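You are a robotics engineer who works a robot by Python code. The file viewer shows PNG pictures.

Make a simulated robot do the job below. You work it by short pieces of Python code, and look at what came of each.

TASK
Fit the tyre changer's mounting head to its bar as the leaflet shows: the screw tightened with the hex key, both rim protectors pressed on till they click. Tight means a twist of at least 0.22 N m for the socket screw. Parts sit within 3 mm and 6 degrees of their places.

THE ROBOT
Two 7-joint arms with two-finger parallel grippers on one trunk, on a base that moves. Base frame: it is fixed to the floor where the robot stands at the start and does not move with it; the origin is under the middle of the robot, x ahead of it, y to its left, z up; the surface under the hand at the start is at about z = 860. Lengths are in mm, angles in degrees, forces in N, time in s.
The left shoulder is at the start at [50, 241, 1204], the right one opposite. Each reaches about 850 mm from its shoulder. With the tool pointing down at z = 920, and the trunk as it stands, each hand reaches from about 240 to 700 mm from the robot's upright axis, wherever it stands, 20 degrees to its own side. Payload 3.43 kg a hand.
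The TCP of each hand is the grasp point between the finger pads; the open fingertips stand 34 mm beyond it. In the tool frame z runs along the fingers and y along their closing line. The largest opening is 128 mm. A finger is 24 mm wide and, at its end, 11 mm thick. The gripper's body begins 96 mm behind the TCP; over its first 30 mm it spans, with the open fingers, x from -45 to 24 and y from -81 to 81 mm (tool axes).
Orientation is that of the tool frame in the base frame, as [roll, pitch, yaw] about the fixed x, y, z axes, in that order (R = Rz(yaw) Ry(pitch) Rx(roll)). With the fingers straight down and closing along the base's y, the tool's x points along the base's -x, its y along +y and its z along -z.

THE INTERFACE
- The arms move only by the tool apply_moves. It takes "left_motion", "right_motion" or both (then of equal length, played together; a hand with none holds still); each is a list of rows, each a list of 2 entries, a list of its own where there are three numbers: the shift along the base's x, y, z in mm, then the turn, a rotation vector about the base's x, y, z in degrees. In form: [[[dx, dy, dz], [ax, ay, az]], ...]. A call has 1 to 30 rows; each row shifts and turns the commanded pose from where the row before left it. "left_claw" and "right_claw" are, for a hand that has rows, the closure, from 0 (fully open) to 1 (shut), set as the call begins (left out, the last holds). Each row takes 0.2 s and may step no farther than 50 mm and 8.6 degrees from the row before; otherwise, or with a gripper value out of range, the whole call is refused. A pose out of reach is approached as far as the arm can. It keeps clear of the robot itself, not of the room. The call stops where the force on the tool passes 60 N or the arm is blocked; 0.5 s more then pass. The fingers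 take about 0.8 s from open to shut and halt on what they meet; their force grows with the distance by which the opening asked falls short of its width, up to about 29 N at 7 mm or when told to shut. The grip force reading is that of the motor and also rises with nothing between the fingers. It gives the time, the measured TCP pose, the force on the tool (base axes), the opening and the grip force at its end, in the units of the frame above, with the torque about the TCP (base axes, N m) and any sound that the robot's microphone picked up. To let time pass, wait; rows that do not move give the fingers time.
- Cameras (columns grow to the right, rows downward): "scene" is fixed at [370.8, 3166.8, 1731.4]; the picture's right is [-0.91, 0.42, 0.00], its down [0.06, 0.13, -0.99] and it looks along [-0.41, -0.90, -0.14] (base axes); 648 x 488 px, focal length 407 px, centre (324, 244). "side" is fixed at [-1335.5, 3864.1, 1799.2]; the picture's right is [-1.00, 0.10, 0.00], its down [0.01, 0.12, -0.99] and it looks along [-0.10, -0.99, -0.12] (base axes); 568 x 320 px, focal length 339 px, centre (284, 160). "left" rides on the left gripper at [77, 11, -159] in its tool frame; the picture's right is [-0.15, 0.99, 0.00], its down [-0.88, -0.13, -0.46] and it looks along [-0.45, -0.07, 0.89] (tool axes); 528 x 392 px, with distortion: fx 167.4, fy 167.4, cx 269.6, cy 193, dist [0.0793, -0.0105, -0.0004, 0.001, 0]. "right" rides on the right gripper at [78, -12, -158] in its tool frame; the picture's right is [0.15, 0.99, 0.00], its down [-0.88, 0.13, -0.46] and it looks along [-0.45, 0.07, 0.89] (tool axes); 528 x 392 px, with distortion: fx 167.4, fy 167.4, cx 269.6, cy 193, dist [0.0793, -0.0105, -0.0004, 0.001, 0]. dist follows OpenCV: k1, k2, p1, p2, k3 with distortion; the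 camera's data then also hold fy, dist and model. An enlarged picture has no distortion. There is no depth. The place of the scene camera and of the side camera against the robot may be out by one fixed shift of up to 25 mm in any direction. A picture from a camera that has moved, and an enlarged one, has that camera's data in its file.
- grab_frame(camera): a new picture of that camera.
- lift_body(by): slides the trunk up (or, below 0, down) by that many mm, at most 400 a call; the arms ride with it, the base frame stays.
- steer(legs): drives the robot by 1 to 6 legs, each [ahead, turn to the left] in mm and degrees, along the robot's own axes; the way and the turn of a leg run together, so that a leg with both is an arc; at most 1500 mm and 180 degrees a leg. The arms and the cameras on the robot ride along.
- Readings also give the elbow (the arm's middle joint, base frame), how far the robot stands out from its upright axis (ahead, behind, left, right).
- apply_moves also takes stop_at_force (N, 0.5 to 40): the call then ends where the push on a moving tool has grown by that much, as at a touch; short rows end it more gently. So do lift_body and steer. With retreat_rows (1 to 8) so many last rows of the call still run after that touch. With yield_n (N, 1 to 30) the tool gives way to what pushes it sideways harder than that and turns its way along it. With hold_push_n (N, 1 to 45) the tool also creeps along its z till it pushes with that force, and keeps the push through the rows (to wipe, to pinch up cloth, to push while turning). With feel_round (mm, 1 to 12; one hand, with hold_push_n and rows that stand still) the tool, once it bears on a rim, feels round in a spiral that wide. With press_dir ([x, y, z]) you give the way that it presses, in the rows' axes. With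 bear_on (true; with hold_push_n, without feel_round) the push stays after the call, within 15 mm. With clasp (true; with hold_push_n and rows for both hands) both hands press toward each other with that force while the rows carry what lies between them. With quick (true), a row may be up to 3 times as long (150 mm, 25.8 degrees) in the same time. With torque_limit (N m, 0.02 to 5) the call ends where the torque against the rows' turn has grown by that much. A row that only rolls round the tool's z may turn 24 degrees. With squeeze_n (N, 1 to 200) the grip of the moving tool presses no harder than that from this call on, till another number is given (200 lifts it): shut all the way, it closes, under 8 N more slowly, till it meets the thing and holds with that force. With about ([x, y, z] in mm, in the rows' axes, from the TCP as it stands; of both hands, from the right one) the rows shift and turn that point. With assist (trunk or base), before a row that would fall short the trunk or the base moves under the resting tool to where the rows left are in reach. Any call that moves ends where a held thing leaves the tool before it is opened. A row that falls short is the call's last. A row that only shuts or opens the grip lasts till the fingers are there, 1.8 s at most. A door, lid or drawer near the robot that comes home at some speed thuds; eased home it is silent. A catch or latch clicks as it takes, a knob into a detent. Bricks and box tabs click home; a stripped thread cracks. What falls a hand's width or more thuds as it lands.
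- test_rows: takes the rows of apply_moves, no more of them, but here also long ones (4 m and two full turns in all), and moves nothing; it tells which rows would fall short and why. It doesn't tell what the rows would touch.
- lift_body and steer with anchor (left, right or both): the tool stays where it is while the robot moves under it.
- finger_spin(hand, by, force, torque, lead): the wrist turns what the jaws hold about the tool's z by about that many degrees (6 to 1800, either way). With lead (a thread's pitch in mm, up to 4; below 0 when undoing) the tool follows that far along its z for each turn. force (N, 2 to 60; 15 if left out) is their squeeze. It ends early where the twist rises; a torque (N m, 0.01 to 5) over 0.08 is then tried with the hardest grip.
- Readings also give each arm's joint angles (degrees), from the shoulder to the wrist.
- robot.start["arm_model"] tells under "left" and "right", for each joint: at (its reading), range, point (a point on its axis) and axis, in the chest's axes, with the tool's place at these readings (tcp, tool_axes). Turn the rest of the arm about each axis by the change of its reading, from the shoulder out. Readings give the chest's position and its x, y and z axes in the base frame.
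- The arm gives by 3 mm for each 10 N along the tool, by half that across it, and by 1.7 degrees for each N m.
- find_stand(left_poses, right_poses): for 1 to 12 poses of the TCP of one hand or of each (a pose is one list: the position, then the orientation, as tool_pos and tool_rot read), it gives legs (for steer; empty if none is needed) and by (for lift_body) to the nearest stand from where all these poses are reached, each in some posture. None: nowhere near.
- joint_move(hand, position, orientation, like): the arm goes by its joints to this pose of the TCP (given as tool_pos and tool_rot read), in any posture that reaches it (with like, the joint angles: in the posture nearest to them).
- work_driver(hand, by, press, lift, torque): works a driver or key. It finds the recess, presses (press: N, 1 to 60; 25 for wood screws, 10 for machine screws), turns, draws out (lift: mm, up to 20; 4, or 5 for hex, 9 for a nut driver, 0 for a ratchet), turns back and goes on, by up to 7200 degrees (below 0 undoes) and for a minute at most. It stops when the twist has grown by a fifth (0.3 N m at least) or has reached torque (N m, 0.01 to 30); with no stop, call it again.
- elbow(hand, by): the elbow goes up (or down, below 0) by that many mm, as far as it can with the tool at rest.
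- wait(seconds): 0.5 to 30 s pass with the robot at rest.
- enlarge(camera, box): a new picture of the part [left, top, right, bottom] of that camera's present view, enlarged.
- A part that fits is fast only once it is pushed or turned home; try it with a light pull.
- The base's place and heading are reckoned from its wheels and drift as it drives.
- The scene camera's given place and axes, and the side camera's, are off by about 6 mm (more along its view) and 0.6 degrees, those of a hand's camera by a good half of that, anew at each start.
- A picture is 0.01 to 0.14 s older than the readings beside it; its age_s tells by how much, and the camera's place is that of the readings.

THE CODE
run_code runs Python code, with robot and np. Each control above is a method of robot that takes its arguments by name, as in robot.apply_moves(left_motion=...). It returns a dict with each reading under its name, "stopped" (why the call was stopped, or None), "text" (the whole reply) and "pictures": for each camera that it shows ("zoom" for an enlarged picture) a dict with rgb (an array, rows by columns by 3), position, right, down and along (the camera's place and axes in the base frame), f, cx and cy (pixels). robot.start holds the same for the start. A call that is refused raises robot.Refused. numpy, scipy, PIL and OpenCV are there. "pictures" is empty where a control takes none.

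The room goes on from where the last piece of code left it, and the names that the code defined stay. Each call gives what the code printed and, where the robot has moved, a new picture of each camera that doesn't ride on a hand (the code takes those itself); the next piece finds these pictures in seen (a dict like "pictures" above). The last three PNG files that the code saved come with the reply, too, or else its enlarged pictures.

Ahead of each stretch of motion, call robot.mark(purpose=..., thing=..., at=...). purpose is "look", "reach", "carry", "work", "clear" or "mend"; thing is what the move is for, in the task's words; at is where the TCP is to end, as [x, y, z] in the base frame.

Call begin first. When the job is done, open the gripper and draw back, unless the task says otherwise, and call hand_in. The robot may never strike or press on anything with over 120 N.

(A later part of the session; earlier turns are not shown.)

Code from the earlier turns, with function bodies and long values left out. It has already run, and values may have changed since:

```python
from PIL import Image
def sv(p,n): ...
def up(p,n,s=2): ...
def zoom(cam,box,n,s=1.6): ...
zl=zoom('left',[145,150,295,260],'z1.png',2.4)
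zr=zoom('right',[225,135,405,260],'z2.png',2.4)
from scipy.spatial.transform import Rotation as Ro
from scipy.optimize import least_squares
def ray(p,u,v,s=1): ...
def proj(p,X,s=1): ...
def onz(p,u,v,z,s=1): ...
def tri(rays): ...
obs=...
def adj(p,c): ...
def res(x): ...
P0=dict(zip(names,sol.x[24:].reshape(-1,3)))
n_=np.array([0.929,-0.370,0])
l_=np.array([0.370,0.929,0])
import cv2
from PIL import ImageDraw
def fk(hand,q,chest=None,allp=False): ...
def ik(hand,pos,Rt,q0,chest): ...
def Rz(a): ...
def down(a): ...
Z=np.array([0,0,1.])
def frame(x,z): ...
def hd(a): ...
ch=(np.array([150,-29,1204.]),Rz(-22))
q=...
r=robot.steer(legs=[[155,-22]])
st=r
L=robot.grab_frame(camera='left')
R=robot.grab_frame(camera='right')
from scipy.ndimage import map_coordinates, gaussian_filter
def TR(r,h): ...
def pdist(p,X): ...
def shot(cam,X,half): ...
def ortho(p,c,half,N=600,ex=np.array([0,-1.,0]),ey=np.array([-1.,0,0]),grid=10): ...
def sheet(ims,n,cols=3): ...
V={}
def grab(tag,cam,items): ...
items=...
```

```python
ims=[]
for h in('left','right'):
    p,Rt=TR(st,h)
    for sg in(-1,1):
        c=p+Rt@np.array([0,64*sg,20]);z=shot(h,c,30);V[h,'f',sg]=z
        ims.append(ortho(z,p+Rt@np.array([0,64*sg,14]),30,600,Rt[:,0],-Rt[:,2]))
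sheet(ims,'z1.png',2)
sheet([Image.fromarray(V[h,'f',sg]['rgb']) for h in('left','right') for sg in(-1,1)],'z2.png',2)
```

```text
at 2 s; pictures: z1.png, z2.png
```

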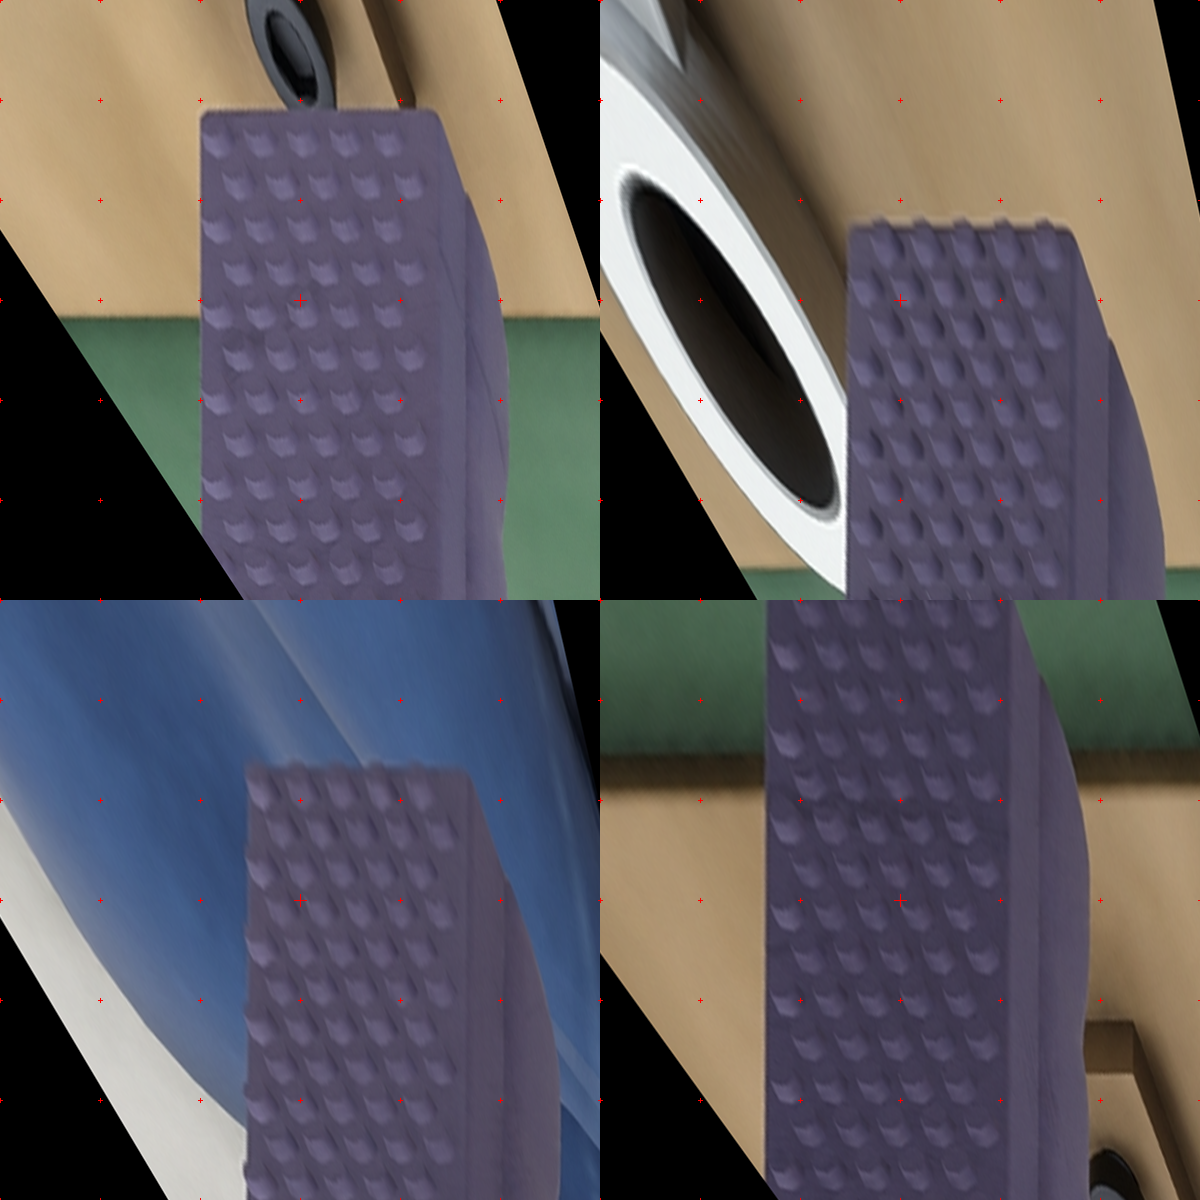

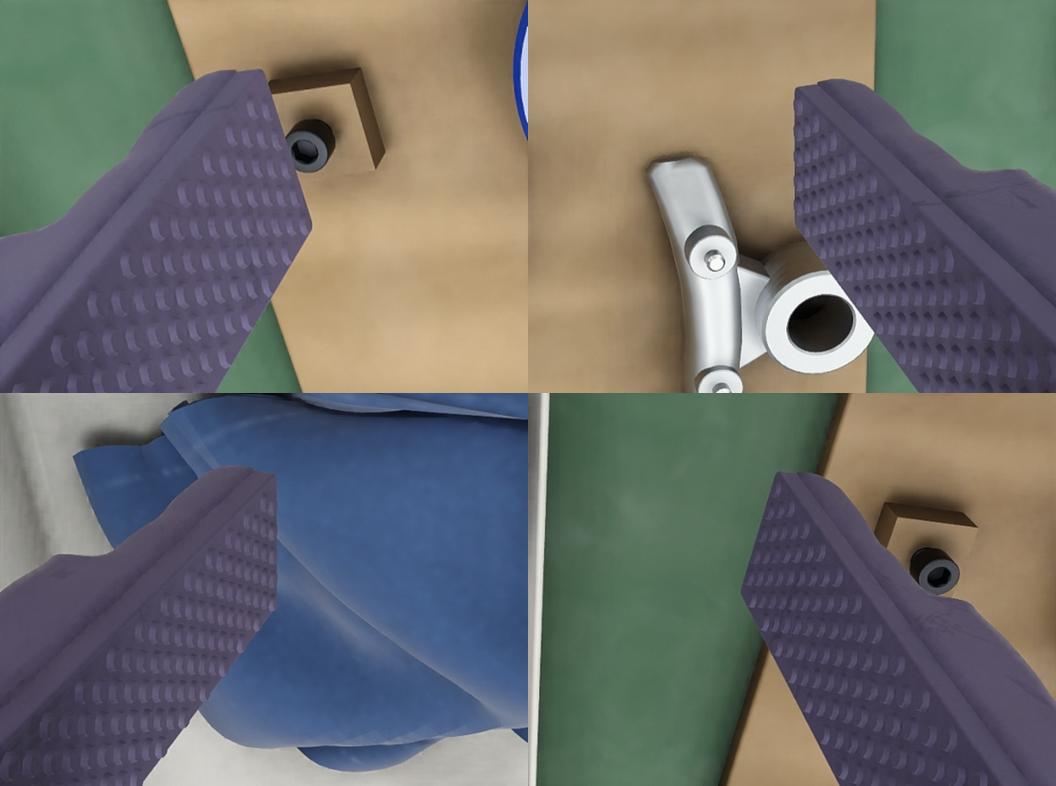

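```python
OB=[]  # (tag, pic, name, uv, sigma px)
def o2w(c,half,N,u,v,ex=np.array([0,-1.,0]),ey=np.array([-1.,0,0])):
    return np.asarray(c,float)+(((u%N)+.5)/N*2*half-half)*ex+(((v%N)+.5)/N*2*half-half)*ey
def addo(tag,key,name,c,half,N,u,v,smm=0.3):
    p=V[tag,key];X=o2w(c,half,N,u,v);OB.append((tag,p,name,proj(p,X),smm*p['f']/((X-p['position'])@p['along'])))
for t,l in (('L1',[('hub',214,275),('b1',327,490),('b2',419,240)]),('R1',[('hub',934,303),('b1',1065,523),('b2',1155,280)])):
    for nme,u,v in l:addo(t,'head',nme,[742,-50,902],90,700,u,v,.4)
for t,l in (('L1',[('bar',124,114),('washer',412,133),('p1',679,132),('p2',970,107),('screw',1245,117)]),('R1',[('bar',144,422),('washer',445,428),('p1',712,425),('p2',990,422),('screw',1253,415)])):
    for nme,u,v in l:addo(t,nme,nme,P0[nme],25,280,u,v,.25)
for t,l in (('L1',[('A',141,150),('B',391,150),('C',748,83),('D',955,85)]),('R1',[('A',166,451),('B',484,484),('C',742,430),('D',1020,487)])):
    for nme,u,v in l:addo(t,nme,nme,np.r_[P0[nme][:2],868],15,300,u,v,.5)
addo('L1','B','lab',np.r_[P0['B'][:2],868],15,300,497,129);addo('R1','B','lab',np.r_[P0['B'][:2],868],15,300,577,463)
for p,tag,cam,vn in((zl,'L0','left','zl'),(zr,'R0','right','zr')):
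    p['cam']=cam;p['T']=TR(robot.start,cam)
    for k,o in obs.items():
        if vn in o and k in('A','B','C','bar','p1','p2','screw','dot') and not(k=='bar' and cam=='right'):OB.append((tag,p,k,(np.array(o[vn])+.5)/2.4-.5,.9))
FO=[]
for h,sg,a,bb in(('left',-1,(263,69),(312,227)),('left',1,(267,88),(268,220)),('right',-1,(276,80),(276,215)),('right',1,(250,79),(213,202))):
    FO+=[(V[h,'f',sg],1,sg,128,np.array(a)),(V[h,'f',sg],-1,sg,128,np.array(bb))]
CAMT={}
for h in('left','right'):
    p=V[h,'f',1];t,Rt=p['T'];CAMT[h]=(Rt.T@(p['position']-t),Rt.T@np.c_[p['right'],p['down'],p['along']])
    p=zl if h=='left' else zr;t,Rt=p['T'];print(CAMT[h][0],Rt.T@(p['position']-t))
HE={'left':np.zeros(6),'right':np.zeros(6)}
def cal(p,he=None,dv=None):
    he=HE[p['cam']] if he is None else he;t,Rt=p['T']
    q=adj(p,np.r_[Rt@he[:3],Rt@he[3:]])
    if dv is not None:
        q=adj(q,np.r_[dv[:3]+np.cross(np.radians(dv[3:]),q['position']-t),dv[3:]])
    return q
P=dict(P0);P['b1']=P0['pin1'];P['b2']=P0['pin2'];P['lab']=P0['B'];DV={};PRI=[]
def ba(verbose=True):
    tags=sorted({o[0] for o in OB});nm=sorted({o[2] for o in OB})
    def un(x):return {'left':x[:6],'right':x[6:12]},x[12:15],x[15:18],dict(zip(tags,x[18:18+6*len(tags)].reshape(-1,6))),dict(zip(nm,x[18+6*len(tags):].reshape(-1,3)))
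    def f(x):
        he,fg,od,dv,X=un(x);r=[]
        for tag,p,k,uv,s in OB:
            Xk=X[k] if tag not in('L0','R0') else Rz(od[2])@X[k]+[od[0],od[1],0]
            r+=list((proj(cal(p,he[p['cam']],dv[tag]),Xk)-uv)/s)
        for p,sx,sy,op,uv in FO:
            t,Rt=p['T'];r+=list((proj(cal(p,he[p['cam']]),t+Rt@np.array([sx*(12+fg[0]),sy*(op/2+.5+fg[1]),34+fg[2]]))-uv)/1.5)
        for h in he:r+=list(he[h][:3]/3)+list(he[h][3:]/.35)
        r+=list(fg/[.4,.7,.5])+list(od/[4,4,.5])
        for t in tags:r+=list(dv[t][:3]/.3)+list(dv[t][3:]/.06)
        zs_=np.array([X[k][2] for k in 'ABCD']);r+=list((zs_-zs_.mean())/.3)
        for g in PRI:r+=list(np.atleast_1d(g(X)))
        return np.array(r)
    s=least_squares(f,np.r_[HE['left'],HE['right'],np.zeros(6+6*len(tags)),np.ravel([P[k] for k in nm])],loss='soft_l1',f_scale=2)
    he,fg,od,dv,X=un(s.x);HE.update(he);P.update(X);DV.update(dv)
    sd=un(np.sqrt(np.diag(np.linalg.inv(s.jac.T@s.jac))))
    if verbose:
        print('cost',round(s.cost,1),HE,fg,od)
        for k in nm:print(k,P[k],sd[4][k])
        print([(o[0],o[2],s.fun[2*i:2*i+2]) for i,o in enumerate(OB) if np.abs(s.fun[2*i:2*i+2]).max()>2])
ba()
```

```text
[  76.3    13.74 -158.19] [  75.56   11.29 -158.52]
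[  79.35  -10.38 -158.12] [  76.68  -12.2  -158.37]
cost 22.3 {'left': array([-2.08, -1.32,  4.25,  0.18, -0.21, -0.06]), 'right': array([-0.75,  2.58, -5.21, -0.07, -0.04,  0.04])} [-0.3   0.26  0.02] [-0.2  -0.52 -0.29]
A [ 395.88 -291.3   874.  ] [1.15 0.69 2.22]
B [547.99  96.68 874.07] [1.4  1.49 2.22]
C [ 691.07 -406.23  874.09] [1.81 0.81 2.23]
D [842.72 -18.93 874.05] [2.47 1.43 2.24]
b1 [704.74 -47.94 903.78] [1.66 1.1  2.13]
b2 [768.27 -71.21 903.68] [1.89 1.11 2.16]
bar [ 612.54 -173.61  982.51] [1.08 0.66 1.78]
dot [ 457.09 -219.91  896.55] [1.36 1.02 2.49]
hub [755.89 -19.67 909.55] [1.89 1.24 2.18]
lab [549.59  86.16 875.15] [1.38 1.45 2.32]
p1 [517.38 -51.6  888.68] [1.19 0.9  2.01]
p2 [ 711.91 -205.04  888.16] [1.61 0.81 2.06]
screw [ 560.13 -307.62  905.66] [1.25 0.59 2.02]
washer [ 512.44 -124.94  880.06] [1.19 0.79 2.  ]
[]
at 2 s; pictures: none, as the robot has not moved
```

```python
for h,p0 in(('left',zl),('right',zr)):
    M=[]
    for p in(p0,V[h,'f',1],V[h,'f',-1]):
        t,Rt=p['T'];M.append(Rt.T@np.c_[p['right'],p['down'],p['along']]);print(h,p['position'],Rt.T@(p['position']-t),np.degrees(Ro.from_matrix(M[-1]@M[0].T).as_rotvec()))
    print(np.round(M[0].T,4).tolist())
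for r in(robot.start,st):
    ch=(np.array(r['chest position']),np.array(r['chest axes']).T)
    for h in('left','right'):
        p,Rm=fk(h,r[h+'_joint angles'],ch);t,Rt=TR(r,h);print(p-t,np.degrees(Ro.from_matrix(Rm@Rt.T).as_rotvec()))
print(seen['scene']['position'],seen['scene']['right'].tolist(),robot.start['pictures']['scene']['position'])
```

```text
left [ 289.2   87.1 1398.2] [  75.56   11.29 -158.52] [ 0. -0. -0.]
left [ 451.2  -53.2 1398.1] [  76.3    13.74 -158.19] [-0.09 -0.16 -0.1 ]
left [ 451.2  -53.2 1398.1] [  76.3    13.74 -158.19] [-0.09 -0.16 -0.1 ]
[[-0.1491, 0.9889, 0.0005], [-0.8801, -0.1325, -0.4559], [-0.4507, -0.0683, 0.89]]
right [ 300.8 -351.3 1344.5] [  76.68  -12.2  -158.37] [0. 0. 0.]
right [ 298.4 -464.2 1344. ] [  79.35  -10.38 -158.12] [0.12 0.23 0.09]
right [ 298.4 -464.2 1344. ] [  79.35  -10.38 -158.12] [0.12 0.23 0.09]
[[0.1468, 0.9892, 0.0008], [-0.879, 0.1308, -0.4584], [-0.4537, 0.0666, 0.8887]]
[ 0.2   0.62 -0.57] [ 0.02  0.   -0.13]
[ 1.03  0.27 -0.73] [ 0.04 -0.16 -0.01]
[-0.14  1.43 -0.21] [ 0.02 -0.09 -0.  ]
[-0.63 -0.4   0.64] [-0.07  0.01  0.01]
[ 370.9 3166.8 1731.4] [-0.9086, 0.4177, 0.0] [ 370.8 3166.8 1731.4]
at 2 s; pictures: none, as the robot has not moved
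```

```python
from scipy.interpolate import CubicSpline, PchipInterpolator
MNT={'left':(np.array([77,11,-159.]),Ro.from_matrix(np.array([[-0.1482,0.9889,0.0],[-0.8797,-0.1318,-0.457],[-0.452,-0.0677,0.8895]]).T).as_matrix()),
     'right':(np.array([78,-12,-158.]),Ro.from_matrix(np.array([[0.1482,0.9889,0.0],[-0.8797,0.1318,-0.457],[-0.452,0.0677,0.8895]]).T).as_matrix())}
LOG=[st]
def rv(Rm):return np.degrees(Ro.from_matrix(Rm).as_rotvec())
def RV(v):return Ro.from_rotvec(np.radians(v)).as_matrix()
def chest(r):
    if r is robot.start:return np.array([0,0,1204.3]),np.eye(3)
    same=[x for x in LOG if abs(x['chest position'][2]-r['chest position'][2])<2.5]
    p=np.mean([x['chest position'] for x in LOG],0);p[2]=np.mean([x['chest position'][2] for x in same])
    return p,Ro.from_matrix([np.array(x['chest axes']).T for x in LOG]).mean().as_matrix()
def est(r,h):
    t,Rt=TR(r,h);p,Rm=fk(h,r[h+'_joint angles'],chest(r));return (t+p)/2,RV(rv(Rm@Rt.T)/2)@Rt
CMD={h:est(st,h) for h in('left','right')}
def rep(r,h):
    t,Rt=TR(r,h);p,Rm=fk(h,r[h+'_joint angles'],chest(r))
    print(f"[{r['clock']}] {h} pos",t,'rot',r[h+'_tool_rot'],'| -cmd',t-CMD[h][0],rv(Rt@CMD[h][1].T),'| fk-',p-t,rv(Rm@Rt.T))
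    print('   F',r[h+'_contact_force'],'T',r[h+'_torque'],'open',r[h+'_opening'],'grip',r[h+'_gripper_force'],'q',r[h+'_joint angles'],'chest',r['chest position'],'stopped:',r['stopped'])
    for ln in r['text'].split('\n'):
        if not ln.startswith(('clock','left_','right_','trunk','robot x','stands','chest')):print('   >>',ln)
def took(r,*hs):
    global st
    st=r;LOG.append(r)
    for h in hs:rep(r,h)
    return r
def plan(h,wps,v=40,w=7.5,n=None,start=None):
    p0,R0=start or CMD[h];ps=[p0];Rs=[R0]
    for p,Rm in wps:ps.append(np.array(p,float));Rs.append(Rs[-1] if Rm is None else Rm)
    d=[max(np.linalg.norm(ps[i+1]-ps[i])/v,np.linalg.norm(rv(Rs[i+1]@Rs[i].T))/w,1e-3) for i in range(len(wps))]
    s=np.r_[0,np.cumsum(d)];fp=PchipInterpolator(s,np.array(ps));fr=PchipInterpolator(s,np.array([rv(Rm@R0.T) for Rm in Rs]))
    N=n or max(1,int(np.ceil(s[-1]*1.25)))
    while True:
        wt=np.minimum(1,np.minimum(np.arange(1,N+1),np.arange(N,0,-1))/2.5);u=np.r_[0,np.cumsum(wt)]/wt.sum()*s[-1]
        pp=fp(u);RR=[RV(x) for x in fr(u)]
        rows=[[(pp[i+1]-pp[i]).tolist(),rv(RR[i+1]@RR[i].T).tolist()] for i in range(N)]
        if max(np.linalg.norm(r[0]) for r in rows)<49.5 and max(np.linalg.norm(r[1]) for r in rows)<8.5:return rows,(ps[-1],Rs[-1])
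        N+=1
ZR=[[0,0,0],[0,0,0]]
def move(h,wps,op=None,v=40,w=7.5,n=None,still=0,**kw):
    rows,end=plan(h,wps,v,w,n);a={h+'_motion':rows+[ZR]*still}
    if op is not None:a[h+'_claw']=float(np.clip(1-op/128,0,1))
    r=robot.apply_moves(**a,**kw);CMD[h]=end;return took(r,h)
def grip(h,op,n=1,**kw):
    return took(robot.apply_moves(**{h+'_motion':[ZR]*n,h+'_claw':float(np.clip(1-op/128,0,1))},**kw),h)
g=P['hub']+14*hd(-110.1)
robot.mark(purpose='reach',thing='mounting head',at=[g[0],g[1],911])
r=move('left',[([g[0]-25,g[1]-6,1060],down(-20.1)),([g[0],g[1],975],down(-20.1))],op=110)
grab('L2','left',{'head':([742,-50,900],85),'hub':(P['hub'],35),'b1':(P['b1'],20),'b2':(P['b2'],20),'bar':(P['bar'],25),'washer':(P['washer'],28),'p1':(P['p1'],20),'p2':(P['p2'],20),'B':(P['B'],25),'D':(P['D'],20),'A':(P['A'],25),'screw':(P['screw'],20),'dot':(P['dot'],20)})
up(robot.grab_frame(camera='left')['pictures']['left'],'z1.png')
def tiles(tag,keys,n,half={'hub':30},N=320,cols=4):
    global TL
    TL=[(tag,k,P[k].copy(),half.get(k,20),N,cols) for k in keys]
    sheet([ortho(cal(V[tag,k]),P[k],half.get(k,20),N) for k in keys],n,cols)
tiles('L2',['hub','b1','b2','bar','washer','p1','p2','B','D','A','screw','dot'],'z2.png')
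```

```text
[5.2] left pos [753.2 -30.8 974.1] rot [-179.7, -0.1, 159.9] | -cmd [ 2.12  2.02 -0.9 ] [-0.25  0.2   0.  ] | fk- [-0.26 -0.46  1.13] [ 0.22  0.04 -0.01]
   F [-0.2, 0.3, 0.0] T [0.02, 0.03, 0.01] open 110.0 grip 0.1 q [96.7, 33.2, -100.2, 73.2, 97.5, -85.5, 40.7] chest [149.2, -28.7, 1204.4] stopped: None
   >> left joints allow a turn about the tool's z of: [210.0, -130.0]
Traceback (most recent call last):
  File "code14", line 48, in <module>
    grab('L2','left',{'head':([742,-50,900],85),'hub':(P['hub'],35),'b1':(P['b1'],20),'b2':(P['b2'],20),'bar':(P['bar'],25),'washer':(P['washer'],28),'p1':(P['p1'],20),'p2':(P['p2'],20),'B':(P['B'],25),'D':(P['D'],20),'A':(P['A'],25),'screw':(P['screw'],20),'dot':(P['dot'],20)})
    ~~~~^^^^^^^^^^^^^^^^^^^^^^^^^^^^^^^^^^^^^^^^^^^^^^^^^^^^^^^^^^^^^^^^^^^^^^^^^^^^^^^^^^^^^^^^^^^^^^^^^^^^^^^^^^^^^^^^^^^^^^^^^^^^^^^^^^^^^^^^^^^^^^^^^^^^^^^^^^^^^^^^^^^^^^^^^^^^^^^^^^^^^^^^^^^^^^^^^^^^^^^^^^^^^^^^^^^^^^^^^^^^^^^^^^^^^^^^^^^^^^^^^^^^^^^^^^^^^^^^^^^^^^^^^^^^^^^
  File "code10", line 32, in grab
    for k,(X,h) in items.items():V[tag,k]=shot(cam,X,h)
                                          ~~~~^^^^^^^^^
  File "code10", line 12, in shot
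    z=robot.enlarge(camera=cam,box=box)['pictures']['zoom'];z['cam']=cam
      ~~~~~~~~~~~~~^^^^^^^^^^^^^^^^^^^^
Refused: -24 is not a number from 0 to 392
at 5 s; pictures: scene, side, 087_zoom.png, 089_zoom.png, 091_zoom.png
```

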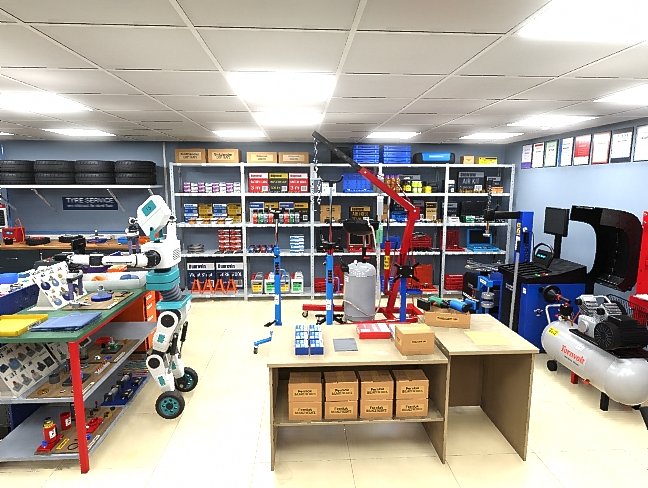

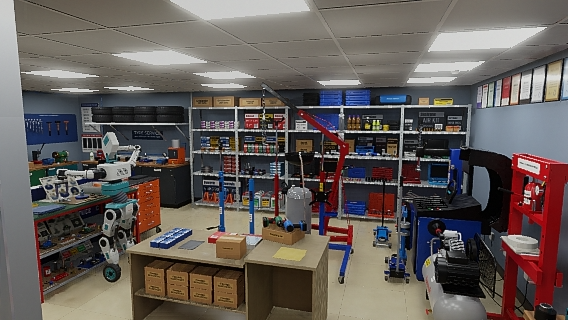

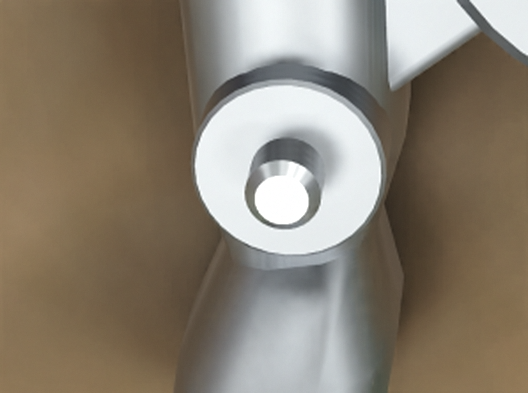

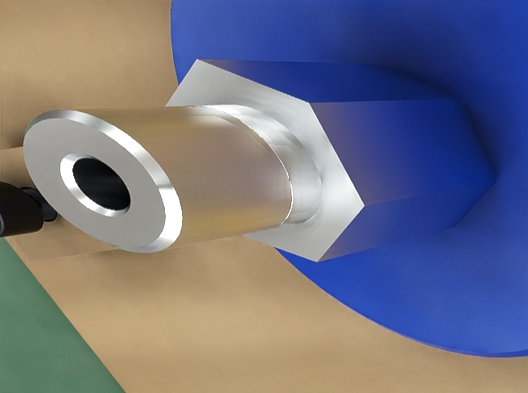

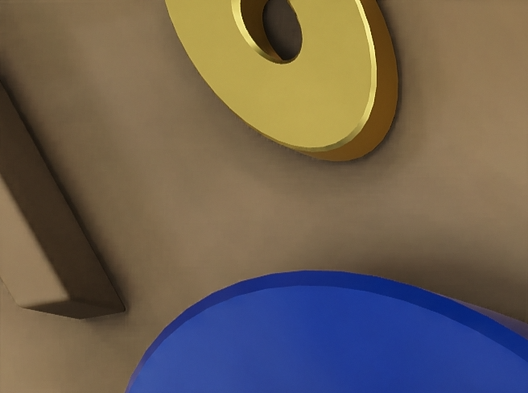

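```python
def grab(tag,cam,items):
    p=robot.grab_frame(camera=cam)['pictures'][cam];ok=[];V[tag,'full']=p;ST[tag]=st
    for k,(X,h) in items.items():
        d=np.asarray(X)-p['position'];c=pdist(p,X)
        if d@p['along']>0.45*np.linalg.norm(d) and 5<c[0]<523 and 0<c[1]<387:
            V[tag,k]=shot(cam,X,h);V[tag,k]['tag']=tag;ok.append(k)
    return ok
ST={'L0':robot.start,'R0':robot.start,'L1':LOG[0],'R1':LOG[0]}
HALF={'hub':30,'washer':24}
def look(tag,cam,keys,n='z2.png',N=400,cols=3):
    global TL
    ok=grab(tag,cam,{k:(P[k],HALF.get(k,18)*1.15) for k in keys})
    TL=[(tag,k,P[k].copy(),HALF.get(k,18),N,cols) for k in ok]
    sheet([ortho(cal(V[tag,k]),P[k],HALF.get(k,18),N) for k in ok],n,cols);up(V[tag,'full'],'z1.png');print(ok)
    p=V[tag,'full'];t,Rt=est(st,cam);print('cam in tool',Rt.T@(p['position']-t),rv(Rt.T@np.c_[p['right'],p['down'],p['along']]@MNT[cam][1].T))
look('L2','left',['hub','b1','b2','bar','washer','p1','p2','B','D','A','C','screw','dot'])
```

```text
['hub', 'b1', 'b2', 'bar', 'p2', 'D', 'C']
cam in tool [  76.61   11.84 -157.17] [-0.05  0.08 -0.04]
at 5 s; pictures: z2.png, z1.png
```

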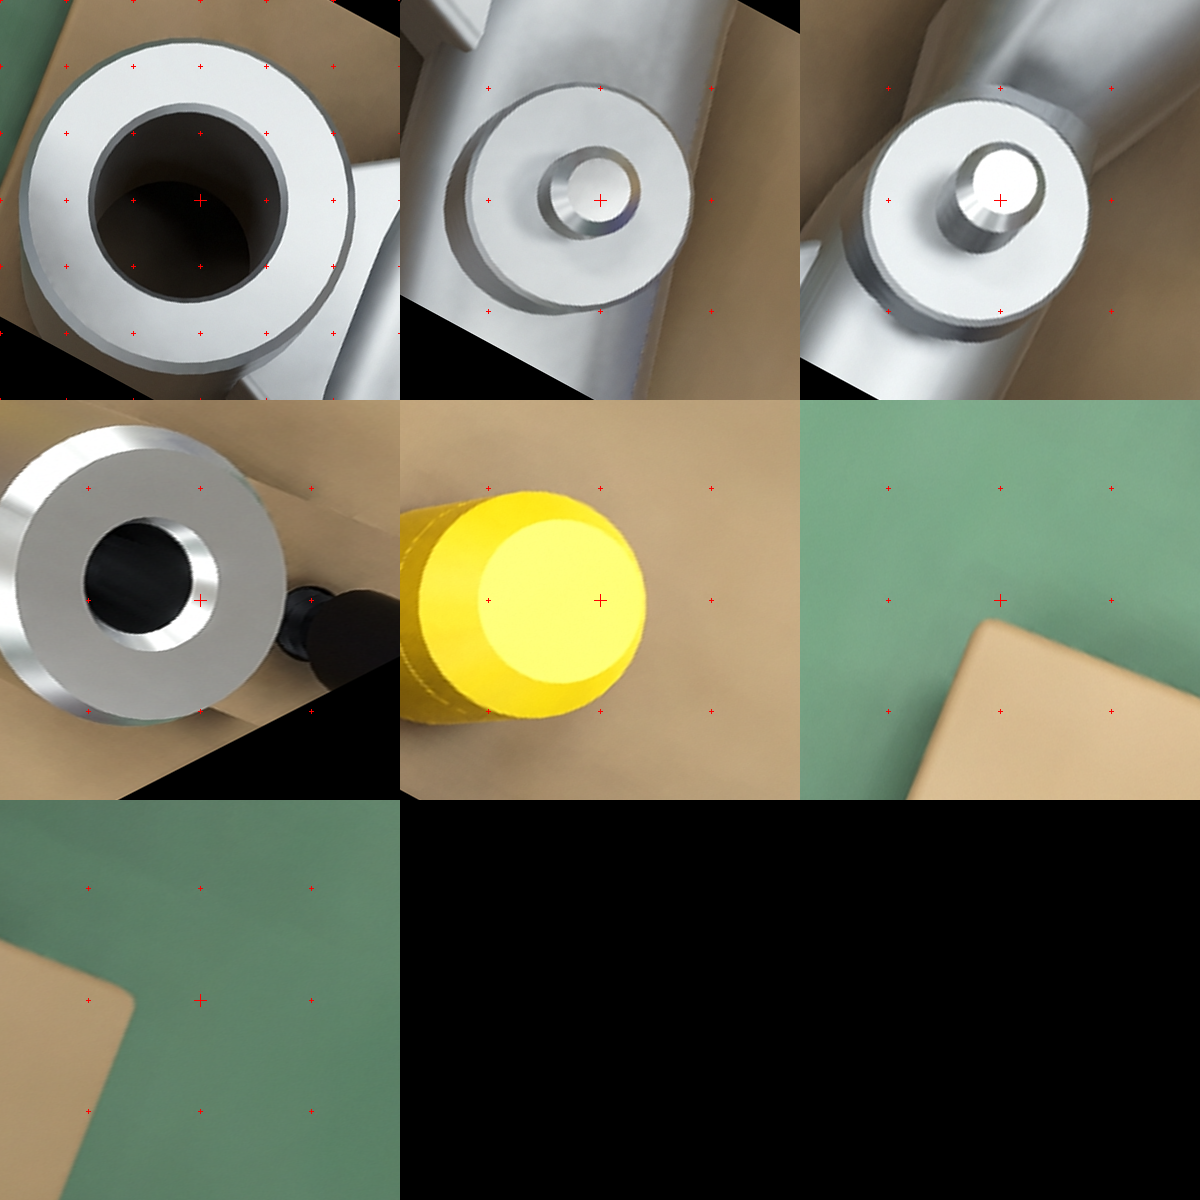

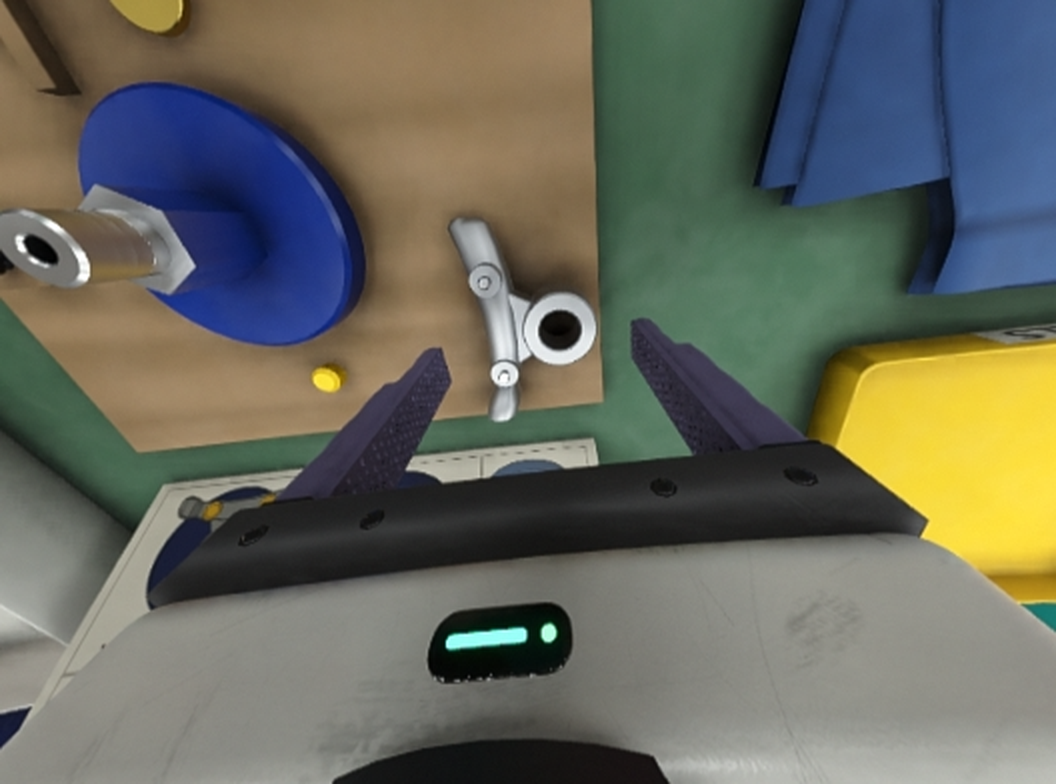

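```python
def click(d,smm=.15):
    for tag,k,c,half,N,cols in TL:
        if k in d:
            p=V[tag,k];q=cal(p);X=o2w(c,half,N,*d[k]);s=smm if len(k)>1 else .5
            OB.append((tag,p,k,proj(q,X),max(.6,s*p['f']/((X-p['position'])@p['along']))))
click({'hub':(188,202),'b1':(580,195),'b2':(978,209),'bar':(151,584),'p2':(561,601),'D':(982,615),'C':(137,996)})
def fix(p,r):
    h=p['cam'];t,Rt=est(r,h);p['T']=(t,Rt);p.setdefault('pos0',p['position']);p['position']=t+Rt@MNT[h][0];M=Rt@MNT[h][1]
    p['right'],p['down'],p['along']=M.T;return p
for o in OB:fix(o[1],ST[o[0]])
for o in FO:fix(o[0],LOG[0])
_shot=shot
def shot(cam,X,half):
    z=_shot(cam,X,half);return fix(z,st) if cam in MNT else z
ba()
z=shot('left',[742,-50,890],70)
sheet([ortho(cal(z),np.r_[P['hub'][:2],zz]+20*hd(-110.1),60,700,hd(-110.1),-hd(-20.1)) for zz in(882,)],'z1.png')
```

```text
cost 21.8 {'left': array([-3.27,  1.01,  4.64, -0.  , -0.13, -0.15]), 'right': array([ 0.87,  4.11, -5.1 ,  0.08, -0.01,  0.19])} [-0.31  0.27  0.01] [-0.87  1.43 -0.39]
A [ 395.98 -290.87  870.01] [0.78 0.59 1.75]
B [548.85  99.86 870.04] [0.8  0.75 1.76]
C [ 693.35 -406.34  870.09] [0.84 0.62 1.74]
D [846.05 -16.18 870.02] [0.94 0.6  1.77]
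b1 [706.95 -45.77 900.23] [0.66 0.44 1.73]
b2 [770.57 -69.22 900.36] [0.7  0.46 1.74]
bar [ 613.69 -172.39  979.95] [0.64 0.42 1.64]
dot [ 457.62 -219.11  892.43] [1.06 0.89 2.23]
hub [758.56 -16.96 905.72] [0.71 0.46 1.78]
lab [550.53  89.44 870.97] [0.75 0.69 1.88]
p1 [518.03 -49.67 885.2 ] [0.69 0.52 1.73]
p2 [ 713.9  -203.84  884.75] [0.68 0.46 1.68]
screw [ 561.27 -307.15  902.32] [0.71 0.44 1.69]
washer [ 513.1  -123.48  876.61] [0.69 0.49 1.71]
[]
at 5 s; pictures: z1.png
```

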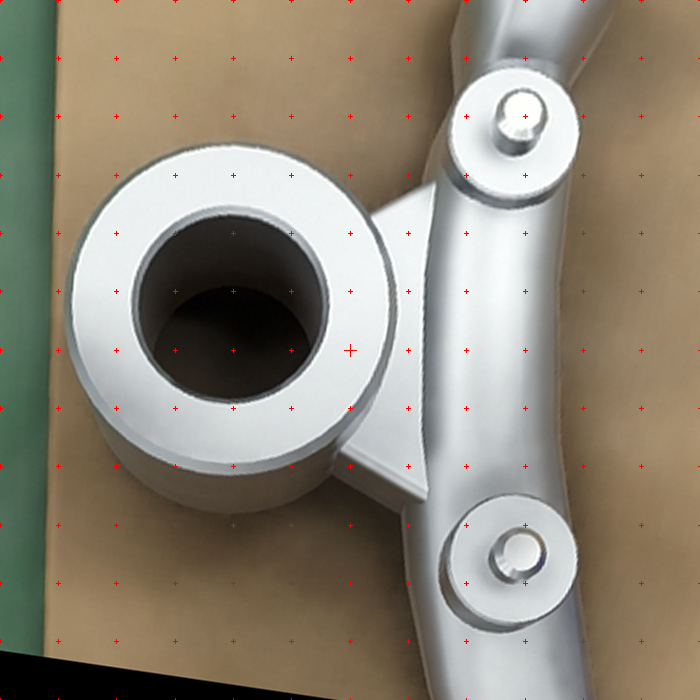

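```python
CMD['left']=est(st,'left')
ang=np.degrees(np.arctan2(*(P['b2']-P['b1'])[1::-1]));print(ang)
g=P['hub']+15.1*hd(ang-90)
r=move('left',[([g[0],g[1],907.5],down(ang))],v=22)
look('L3','left',['hub','b1','b2','p2','D','C'])
```

```text
-20.23384410044479
[6.4] left pos [751.8 -31.4 906.9] rot [179.8, 0.3, 159.9] | -cmd [-1.54 -0.28 -0.6 ] [ 0.08 -0.35  0.13] | fk- [0.43 0.34 1.11] [ 0.16 -0.04 -0.03]
   F [0.7, 0.1, -0.2] T [0.02, 0.0, 0.01] open 110.0 grip 0.0 q [91.0, 32.5, -103.4, 72.9, 94.2, -78.0, 41.4] chest [149.3, -28.7, 1205.1] stopped: None
   >> left joints allow a turn about the tool's z of: [210.0, -130.0]
['hub', 'b1', 'b2', 'p2', 'D', 'C']
cam in tool [  76.66   12.16 -156.97] [-0.08  0.07 -0.12]
at 6 s; pictures: scene, side, z2.png, z1.png
```

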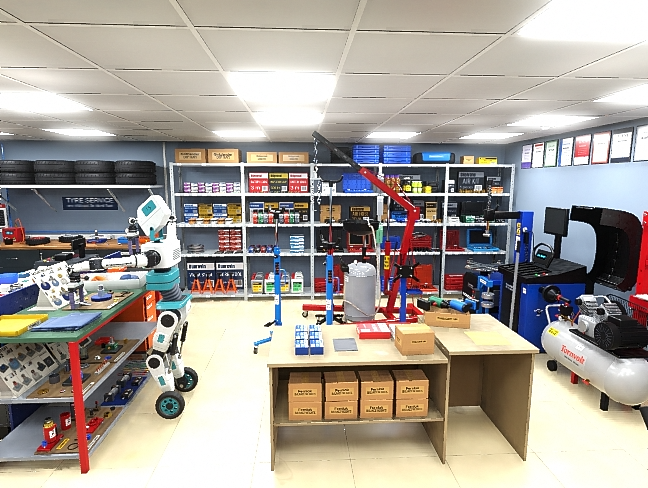

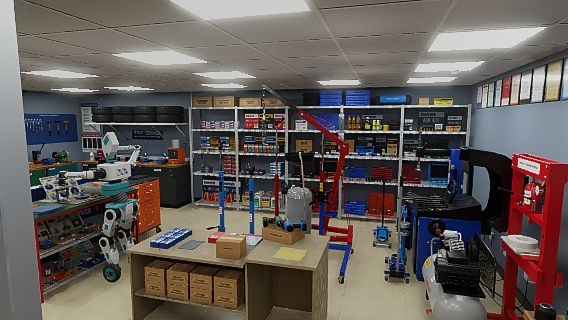

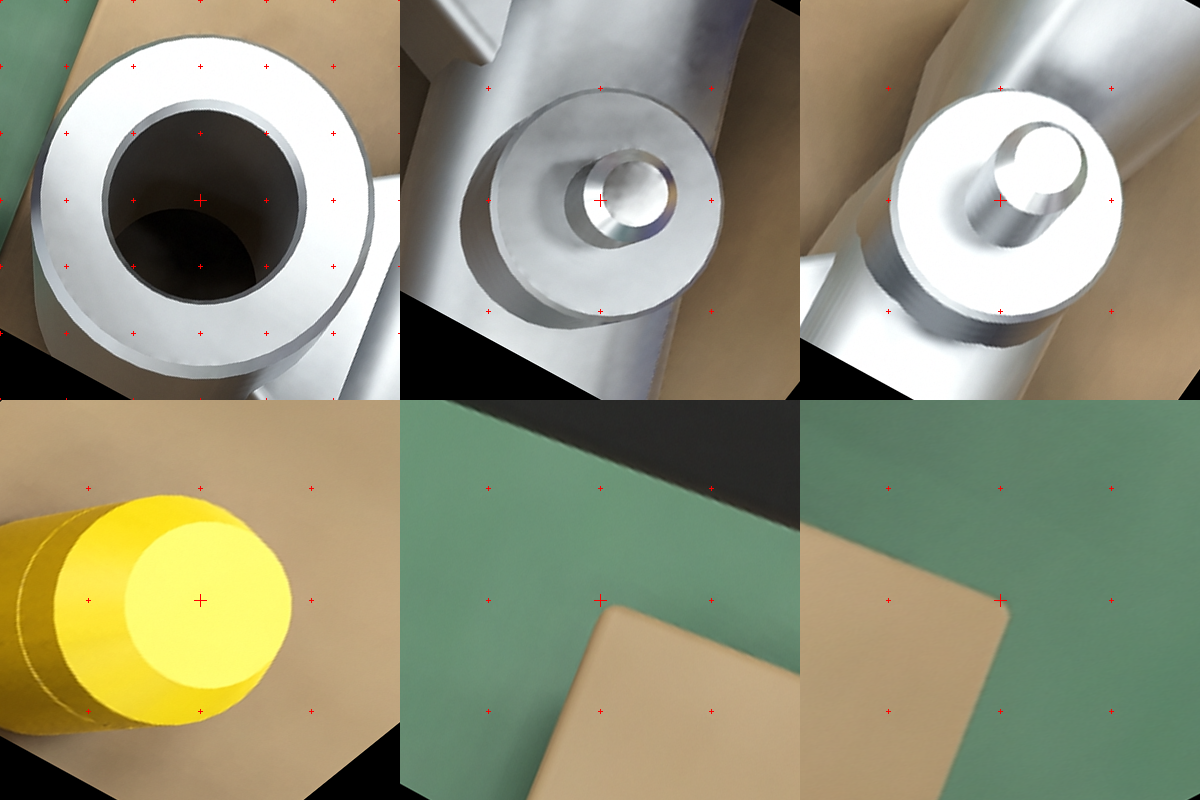

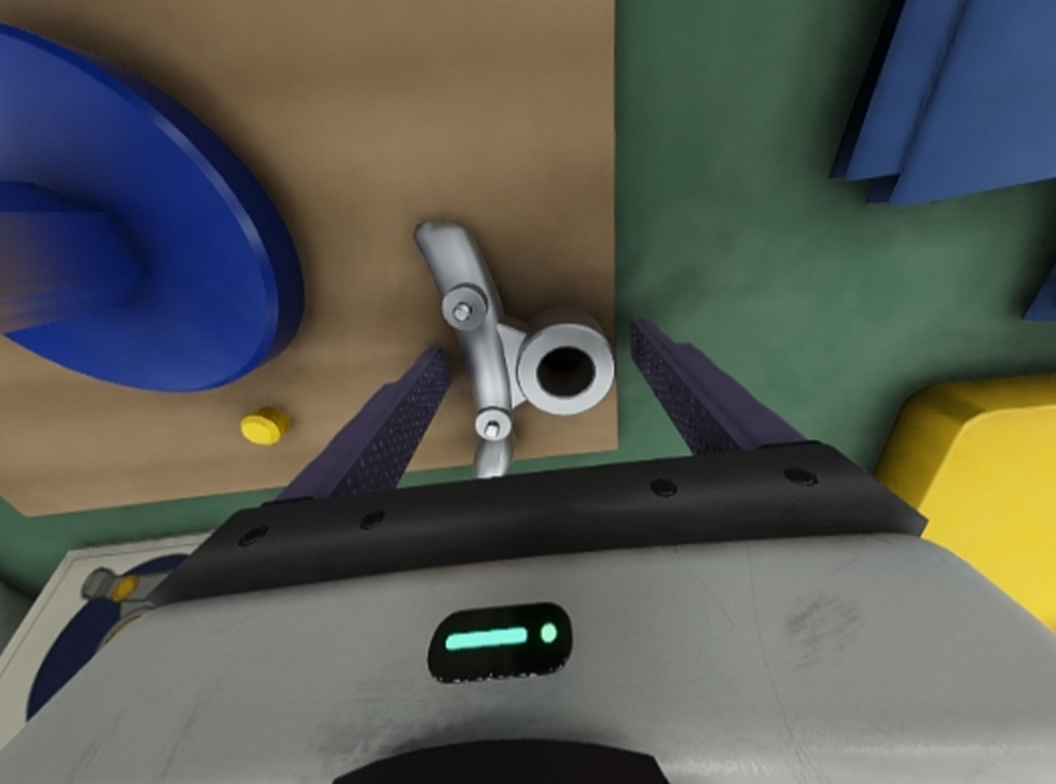

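```python
click({'hub':(204,201),'b1':(609,203),'b2':(1009,201),'p2':(208,605),'D':(608,601),'C':(1012,609)})
ba(False)
def circ(q,c,r,tol=.6,ex=np.array([1.,0,0]),ey=np.array([0,1.,0]),sign=0,arc=None):
    c=np.array(c,float);g=gaussian_filter(q['rgb'].astype(float),(.6,.6,0));th=np.radians(np.arange(0,360,3) if arc is None else arc)
    U=np.cos(th)[:,None]*ex+np.sin(th)[:,None]*ey
    for it,tl in enumerate((tol,tol*.7,min(tol*.5,.35))):
        dr=np.linspace(-tl,tl,41);uv=proj(q,c+U[:,None,:]*(r+dr)[None,:,None])
        pr=np.stack([map_coordinates(g[...,k],[uv[...,1],uv[...,0]],order=3,mode='nearest') for k in range(3)],-1)
        gr=np.gradient(pr,axis=1);m=np.linalg.norm(gr,axis=2) if sign==0 else np.maximum(sign*gr.sum(2),0)
        i=m.argmax(1);w=m.max(1);ok=(i>0)&(i<40)&(w>.15*np.median(w));w=np.sqrt(np.minimum(w/np.median(w),1))
        A=np.c_[np.cos(th),np.sin(th),np.ones(len(th))]
        s=least_squares(lambda x:((A@x-dr[i])*w)[ok],np.zeros(3),loss='cauchy',f_scale=.07)
        c=c+s.x[0]*ex+s.x[1]*ey;r+=s.x[2]
    return c,r,float(np.median(np.abs(s.fun))),int(ok.sum())
RAD={'hub':24.3,'b1':9.9,'b2':9.9,'bar':12.2,'p1':7.5,'p2':7.5,'washer':18.4}
for o in OB:
    if o[2] in RAD and o[0] not in('L0','R0'):
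        q=cal(o[1]);c=onz(q,*o[3],P[o[2]][2]);c2,r2,e,k=circ(q,c,RAD[o[2]],.5);print(o[0],o[2],c2,c2-c,round(r2,3),round(e,3),k,round(q['position'][2]-c[2],1))
ba()
r=grip('left',0)
```

```text
L1 hub [758.67 -17.89 906.07] [0.6  0.22 0.  ] 24.664 0.036 87 487.8
L1 b1 [706.94 -46.48 900.65] [0.41 0.2  0.  ] 10.218 0.065 95 493.2
L1 b2 [770.68 -70.13 900.76] [ 0.2  -0.02  0.  ] 10.139 0.04 78 493.1
R1 hub [758.77 -16.22 906.07] [-0.03  0.04  0.  ] 24.561 0.026 112 443.0
R1 b1 [706.72 -45.32 900.65] [ 0.01 -0.13  0.  ] 10.203 0.063 70 448.5
R1 b2 [770.86 -68.21 900.76] [0.54 0.49 0.  ] 10.081 0.041 57 448.3
L1 bar [ 613.65 -173.1   980.15] [0.02 0.03 0.  ] 12.573 0.019 114 413.7
L1 washer [ 512.95 -124.13  876.95] [0.01 0.09 0.  ] 18.536 0.023 120 516.9
L1 p1 [517.9  -50.44 885.55] [0.05 0.03 0.  ] 7.517 0.019 120 508.3
L1 p2 [ 713.83 -204.66  885.05] [ 0.2  -0.01  0.  ] 7.576 0.024 120 508.8
R1 bar [ 613.91 -171.67  980.15] [-0.01  0.24  0.  ] 12.552 0.02 116 369.0
R1 washer [ 513.16 -122.81  876.95] [0.01 0.31 0.  ] 18.516 0.022 119 472.2
R1 p1 [517.97 -49.41 885.55] [-0.19 -0.16  0.  ] 7.509 0.025 110 463.6
R1 p2 [ 714.09 -203.2   885.05] [-0.14  0.17  0.  ] 7.516 0.033 101 464.1
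L2 hub [758.39 -16.76 906.07] [-0.07  0.04  0.  ] 24.492 0.02 111 223.0
L2 b1 [706.9  -45.6  900.65] [-0.08 -0.04  0.  ] 10.025 0.013 120 228.4
L2 b2 [770.33 -69.05 900.76] [-0.07 -0.06  0.  ] 10.019 0.013 120 228.3
L2 bar [ 613.78 -171.81  980.15] [0.01 0.05 0.  ] 12.476 0.013 110 148.9
L2 p2 [ 713.81 -203.37  885.05] [0.01 0.12 0.  ] 7.506 0.01 104 244.0
L3 hub [758.12 -17.54 906.07] [-0.05  0.    0.  ] 24.517 0.023 110 155.3
L3 b1 [706.56 -46.38 900.65] [-0.06  0.05  0.  ] 10.026 0.012 114 160.7
L3 b2 [770.07 -69.85 900.76] [-0.15 -0.03  0.  ] 10.055 0.013 117 160.6
L3 p2 [ 713.41 -204.22  885.05] [0.03 0.04 0.  ] 7.506 0.012 116 176.3
cost 23.8 {'left': array([-3.31,  1.19,  4.79,  0.05, -0.13, -0.14]), 'right': array([ 0.81,  4.07, -4.99,  0.06, -0.01,  0.19])} [-0.31  0.23  0.01] [-0.96  1.45 -0.38]
A [ 395.95 -290.94  870.51] [0.75 0.58 1.71]
B [548.74  99.4  870.54] [0.77 0.69 1.73]
C [ 692.92 -406.35  870.63] [0.78 0.6  1.7 ]
D [845.51 -16.6  870.53] [0.84 0.52 1.73]
b1 [706.75 -46.1  900.65] [0.61 0.41 1.7 ]
b2 [770.28 -69.49 900.76] [0.66 0.44 1.7 ]
bar [ 613.58 -172.53  980.15] [0.62 0.41 1.63]
dot [ 457.57 -219.25  892.82] [1.04 0.88 2.21]
hub [758.27 -17.28 906.07] [0.67 0.42 1.74]
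lab [550.41  88.98 871.47] [0.72 0.64 1.84]
p1 [517.96 -49.91 885.55] [0.66 0.49 1.71]
p2 [ 713.63 -204.    885.05] [0.63 0.44 1.65]
screw [ 561.12 -307.23  902.65] [0.68 0.43 1.67]
washer [ 513.03 -123.66  876.95] [0.66 0.48 1.69]
[]
[7.6] left pos [751.6 -31.6 906.9] rot [179.8, 0.3, 159.9] | -cmd [-1.74 -0.48 -0.6 ] [ 0.08 -0.35  0.13] | fk- [ 0.31 -0.12  1.13] [ 0.07 -0.06 -0.13]
   F [0.6, -0.2, 0.2] T [-0.05, 0.01, -0.03] open 82.8 grip 28.9 q [91.0, 32.5, -103.4, 73.0, 94.2, -77.9, 41.4] chest [149.2, -28.7, 1205.0] stopped: None
   >> left joints allow a turn about the tool's z of: [210.0, -130.0]
at 8 s; pictures: scene, side
```

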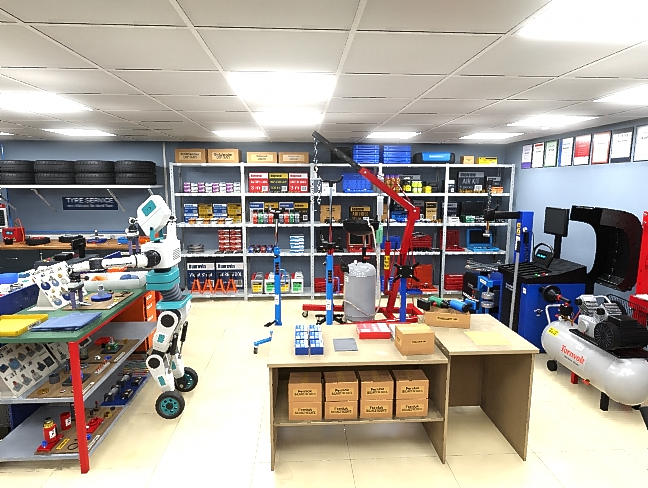

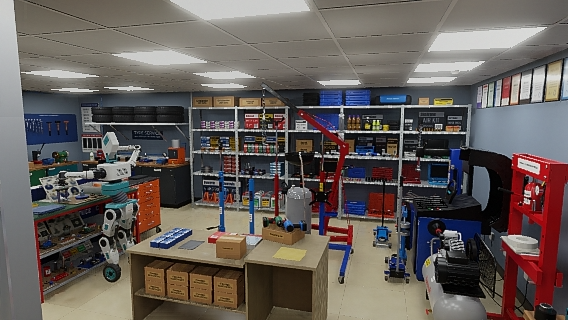

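```python
RAD={'hub':24.5,'b1':10.0,'b2':10.0,'bar':12.5,'p1':7.5,'p2':7.5,'washer':18.5}
def locate(h,c,R0,tol=1.5,half=None,axes=None,pic=None,**kw):
    q=cal(pic if pic is not None else shot(h,c,half or R0*1.25+4));ax={} if axes is None else dict(ex=axes[0],ey=axes[1])
    c2,r2,e,k=circ(q,c,R0,tol,**ax,**kw);c3=q['position']+(c2-q['position'])*R0/r2
    return c2,c3,round(r2,3),round(e,3),k
t,Rt=est(st,'left');IH={}
for k in('hub','b1','b2'):
    o=locate('left',P[k],RAD[k],.9);IH[k]=Rt.T@(o[0]-t);print(k,o,IH[k])
Rg=Rz(-90.8)@CMD['left'][1];Rg=down(-111)
tg=P['bar']+[0,0,35.5+16]-Rg@IH['hub'];print(tg)
robot.mark(purpose='carry',thing='mounting head',at=(tg-[0,0,49]).tolist())
p0=CMD['left'][0]
r=move('left',[(p0+[0,0,45],None),(p0*.7+tg*.3+[0,0,85],down(-50)),(tg+[0,0,0],Rg)],v=30,w=6,still=2)
up(robot.grab_frame(camera='left')['pictures']['left'],'z1.png')
t,Rt=est(st,'left')
for k in('hub','b1','b2'):
    o=locate('left',t+Rt@IH[k],RAD[k],.9);print(k,o,Rt.T@(o[0]-t),Rt.T@(o[1]-t))
z=shot('left',t+Rt@IH['hub']-[0,0,20],45);up(z,'z2.png')
up(shot('scene',P['bar']+[0,0,20],110),'z3.png')
```

```text
hub (array([758.27, -17.75, 906.07]), array([758.21, -17.74, 906.18]), np.float64(24.517), 0.018, 117) [-1.31 15.29  1.47]
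b1 (array([706.6 , -46.48, 900.65]), array([706.56, -46.37, 900.99]), np.float64(10.021), 0.015, 105) [ 37.32 -29.5    6.48]
b2 (array([769.7 , -69.74, 900.76]), array([766.33, -66.74, 907.21]), np.float64(10.419), 0.036, 109) [-29.94 -29.58   6.74]
[ 599.77 -165.83 1033.12]
[12.3] left pos [ 597.9 -166.1 1033.9] rot [179.7, 0.2, 69.1] | -cmd [-1.87 -0.27  0.78] [-0.29 -0.21  0.1 ] | fk- [-0.4  -0.04  0.45] [ 0.1  -0.05  0.01]
   F [0.3, -0.7, -10.9] T [-0.05, -0.18, 0.0] open 82.7 grip 28.5 q [100.4, 17.2, -91.9, 87.7, 99.6, -91.4, -18.8] chest [149.7, -29.0, 1204.5] stopped: None
   >> left joints allow a turn about the tool's z of: [150.0, -220.0]
hub (array([ 611.52, -172.69, 1032.74]), array([ 611.49, -172.78, 1032.55]), np.float64(24.471), 0.016, 116) [-1.21 15.25  1.47] [-1.3  15.25  1.65]
b1 (array([ 583.97, -120.69, 1027.39]), array([ 585.67, -120.03, 1032.76]), np.float64(10.345), 0.054, 114) [ 37.56 -29.06   6.49] [ 38.77 -27.68   1.12]
b2 (array([ 559.04, -183.74, 1027.3 ]), array([ 559.07, -183.71, 1027.36]), np.float64(10.004), 0.016, 117) [-30.23 -29.87   6.74] [-30.2  -29.85   6.68]
at 12 s; pictures: scene, side, z1.png, z2.png, z3.png
```

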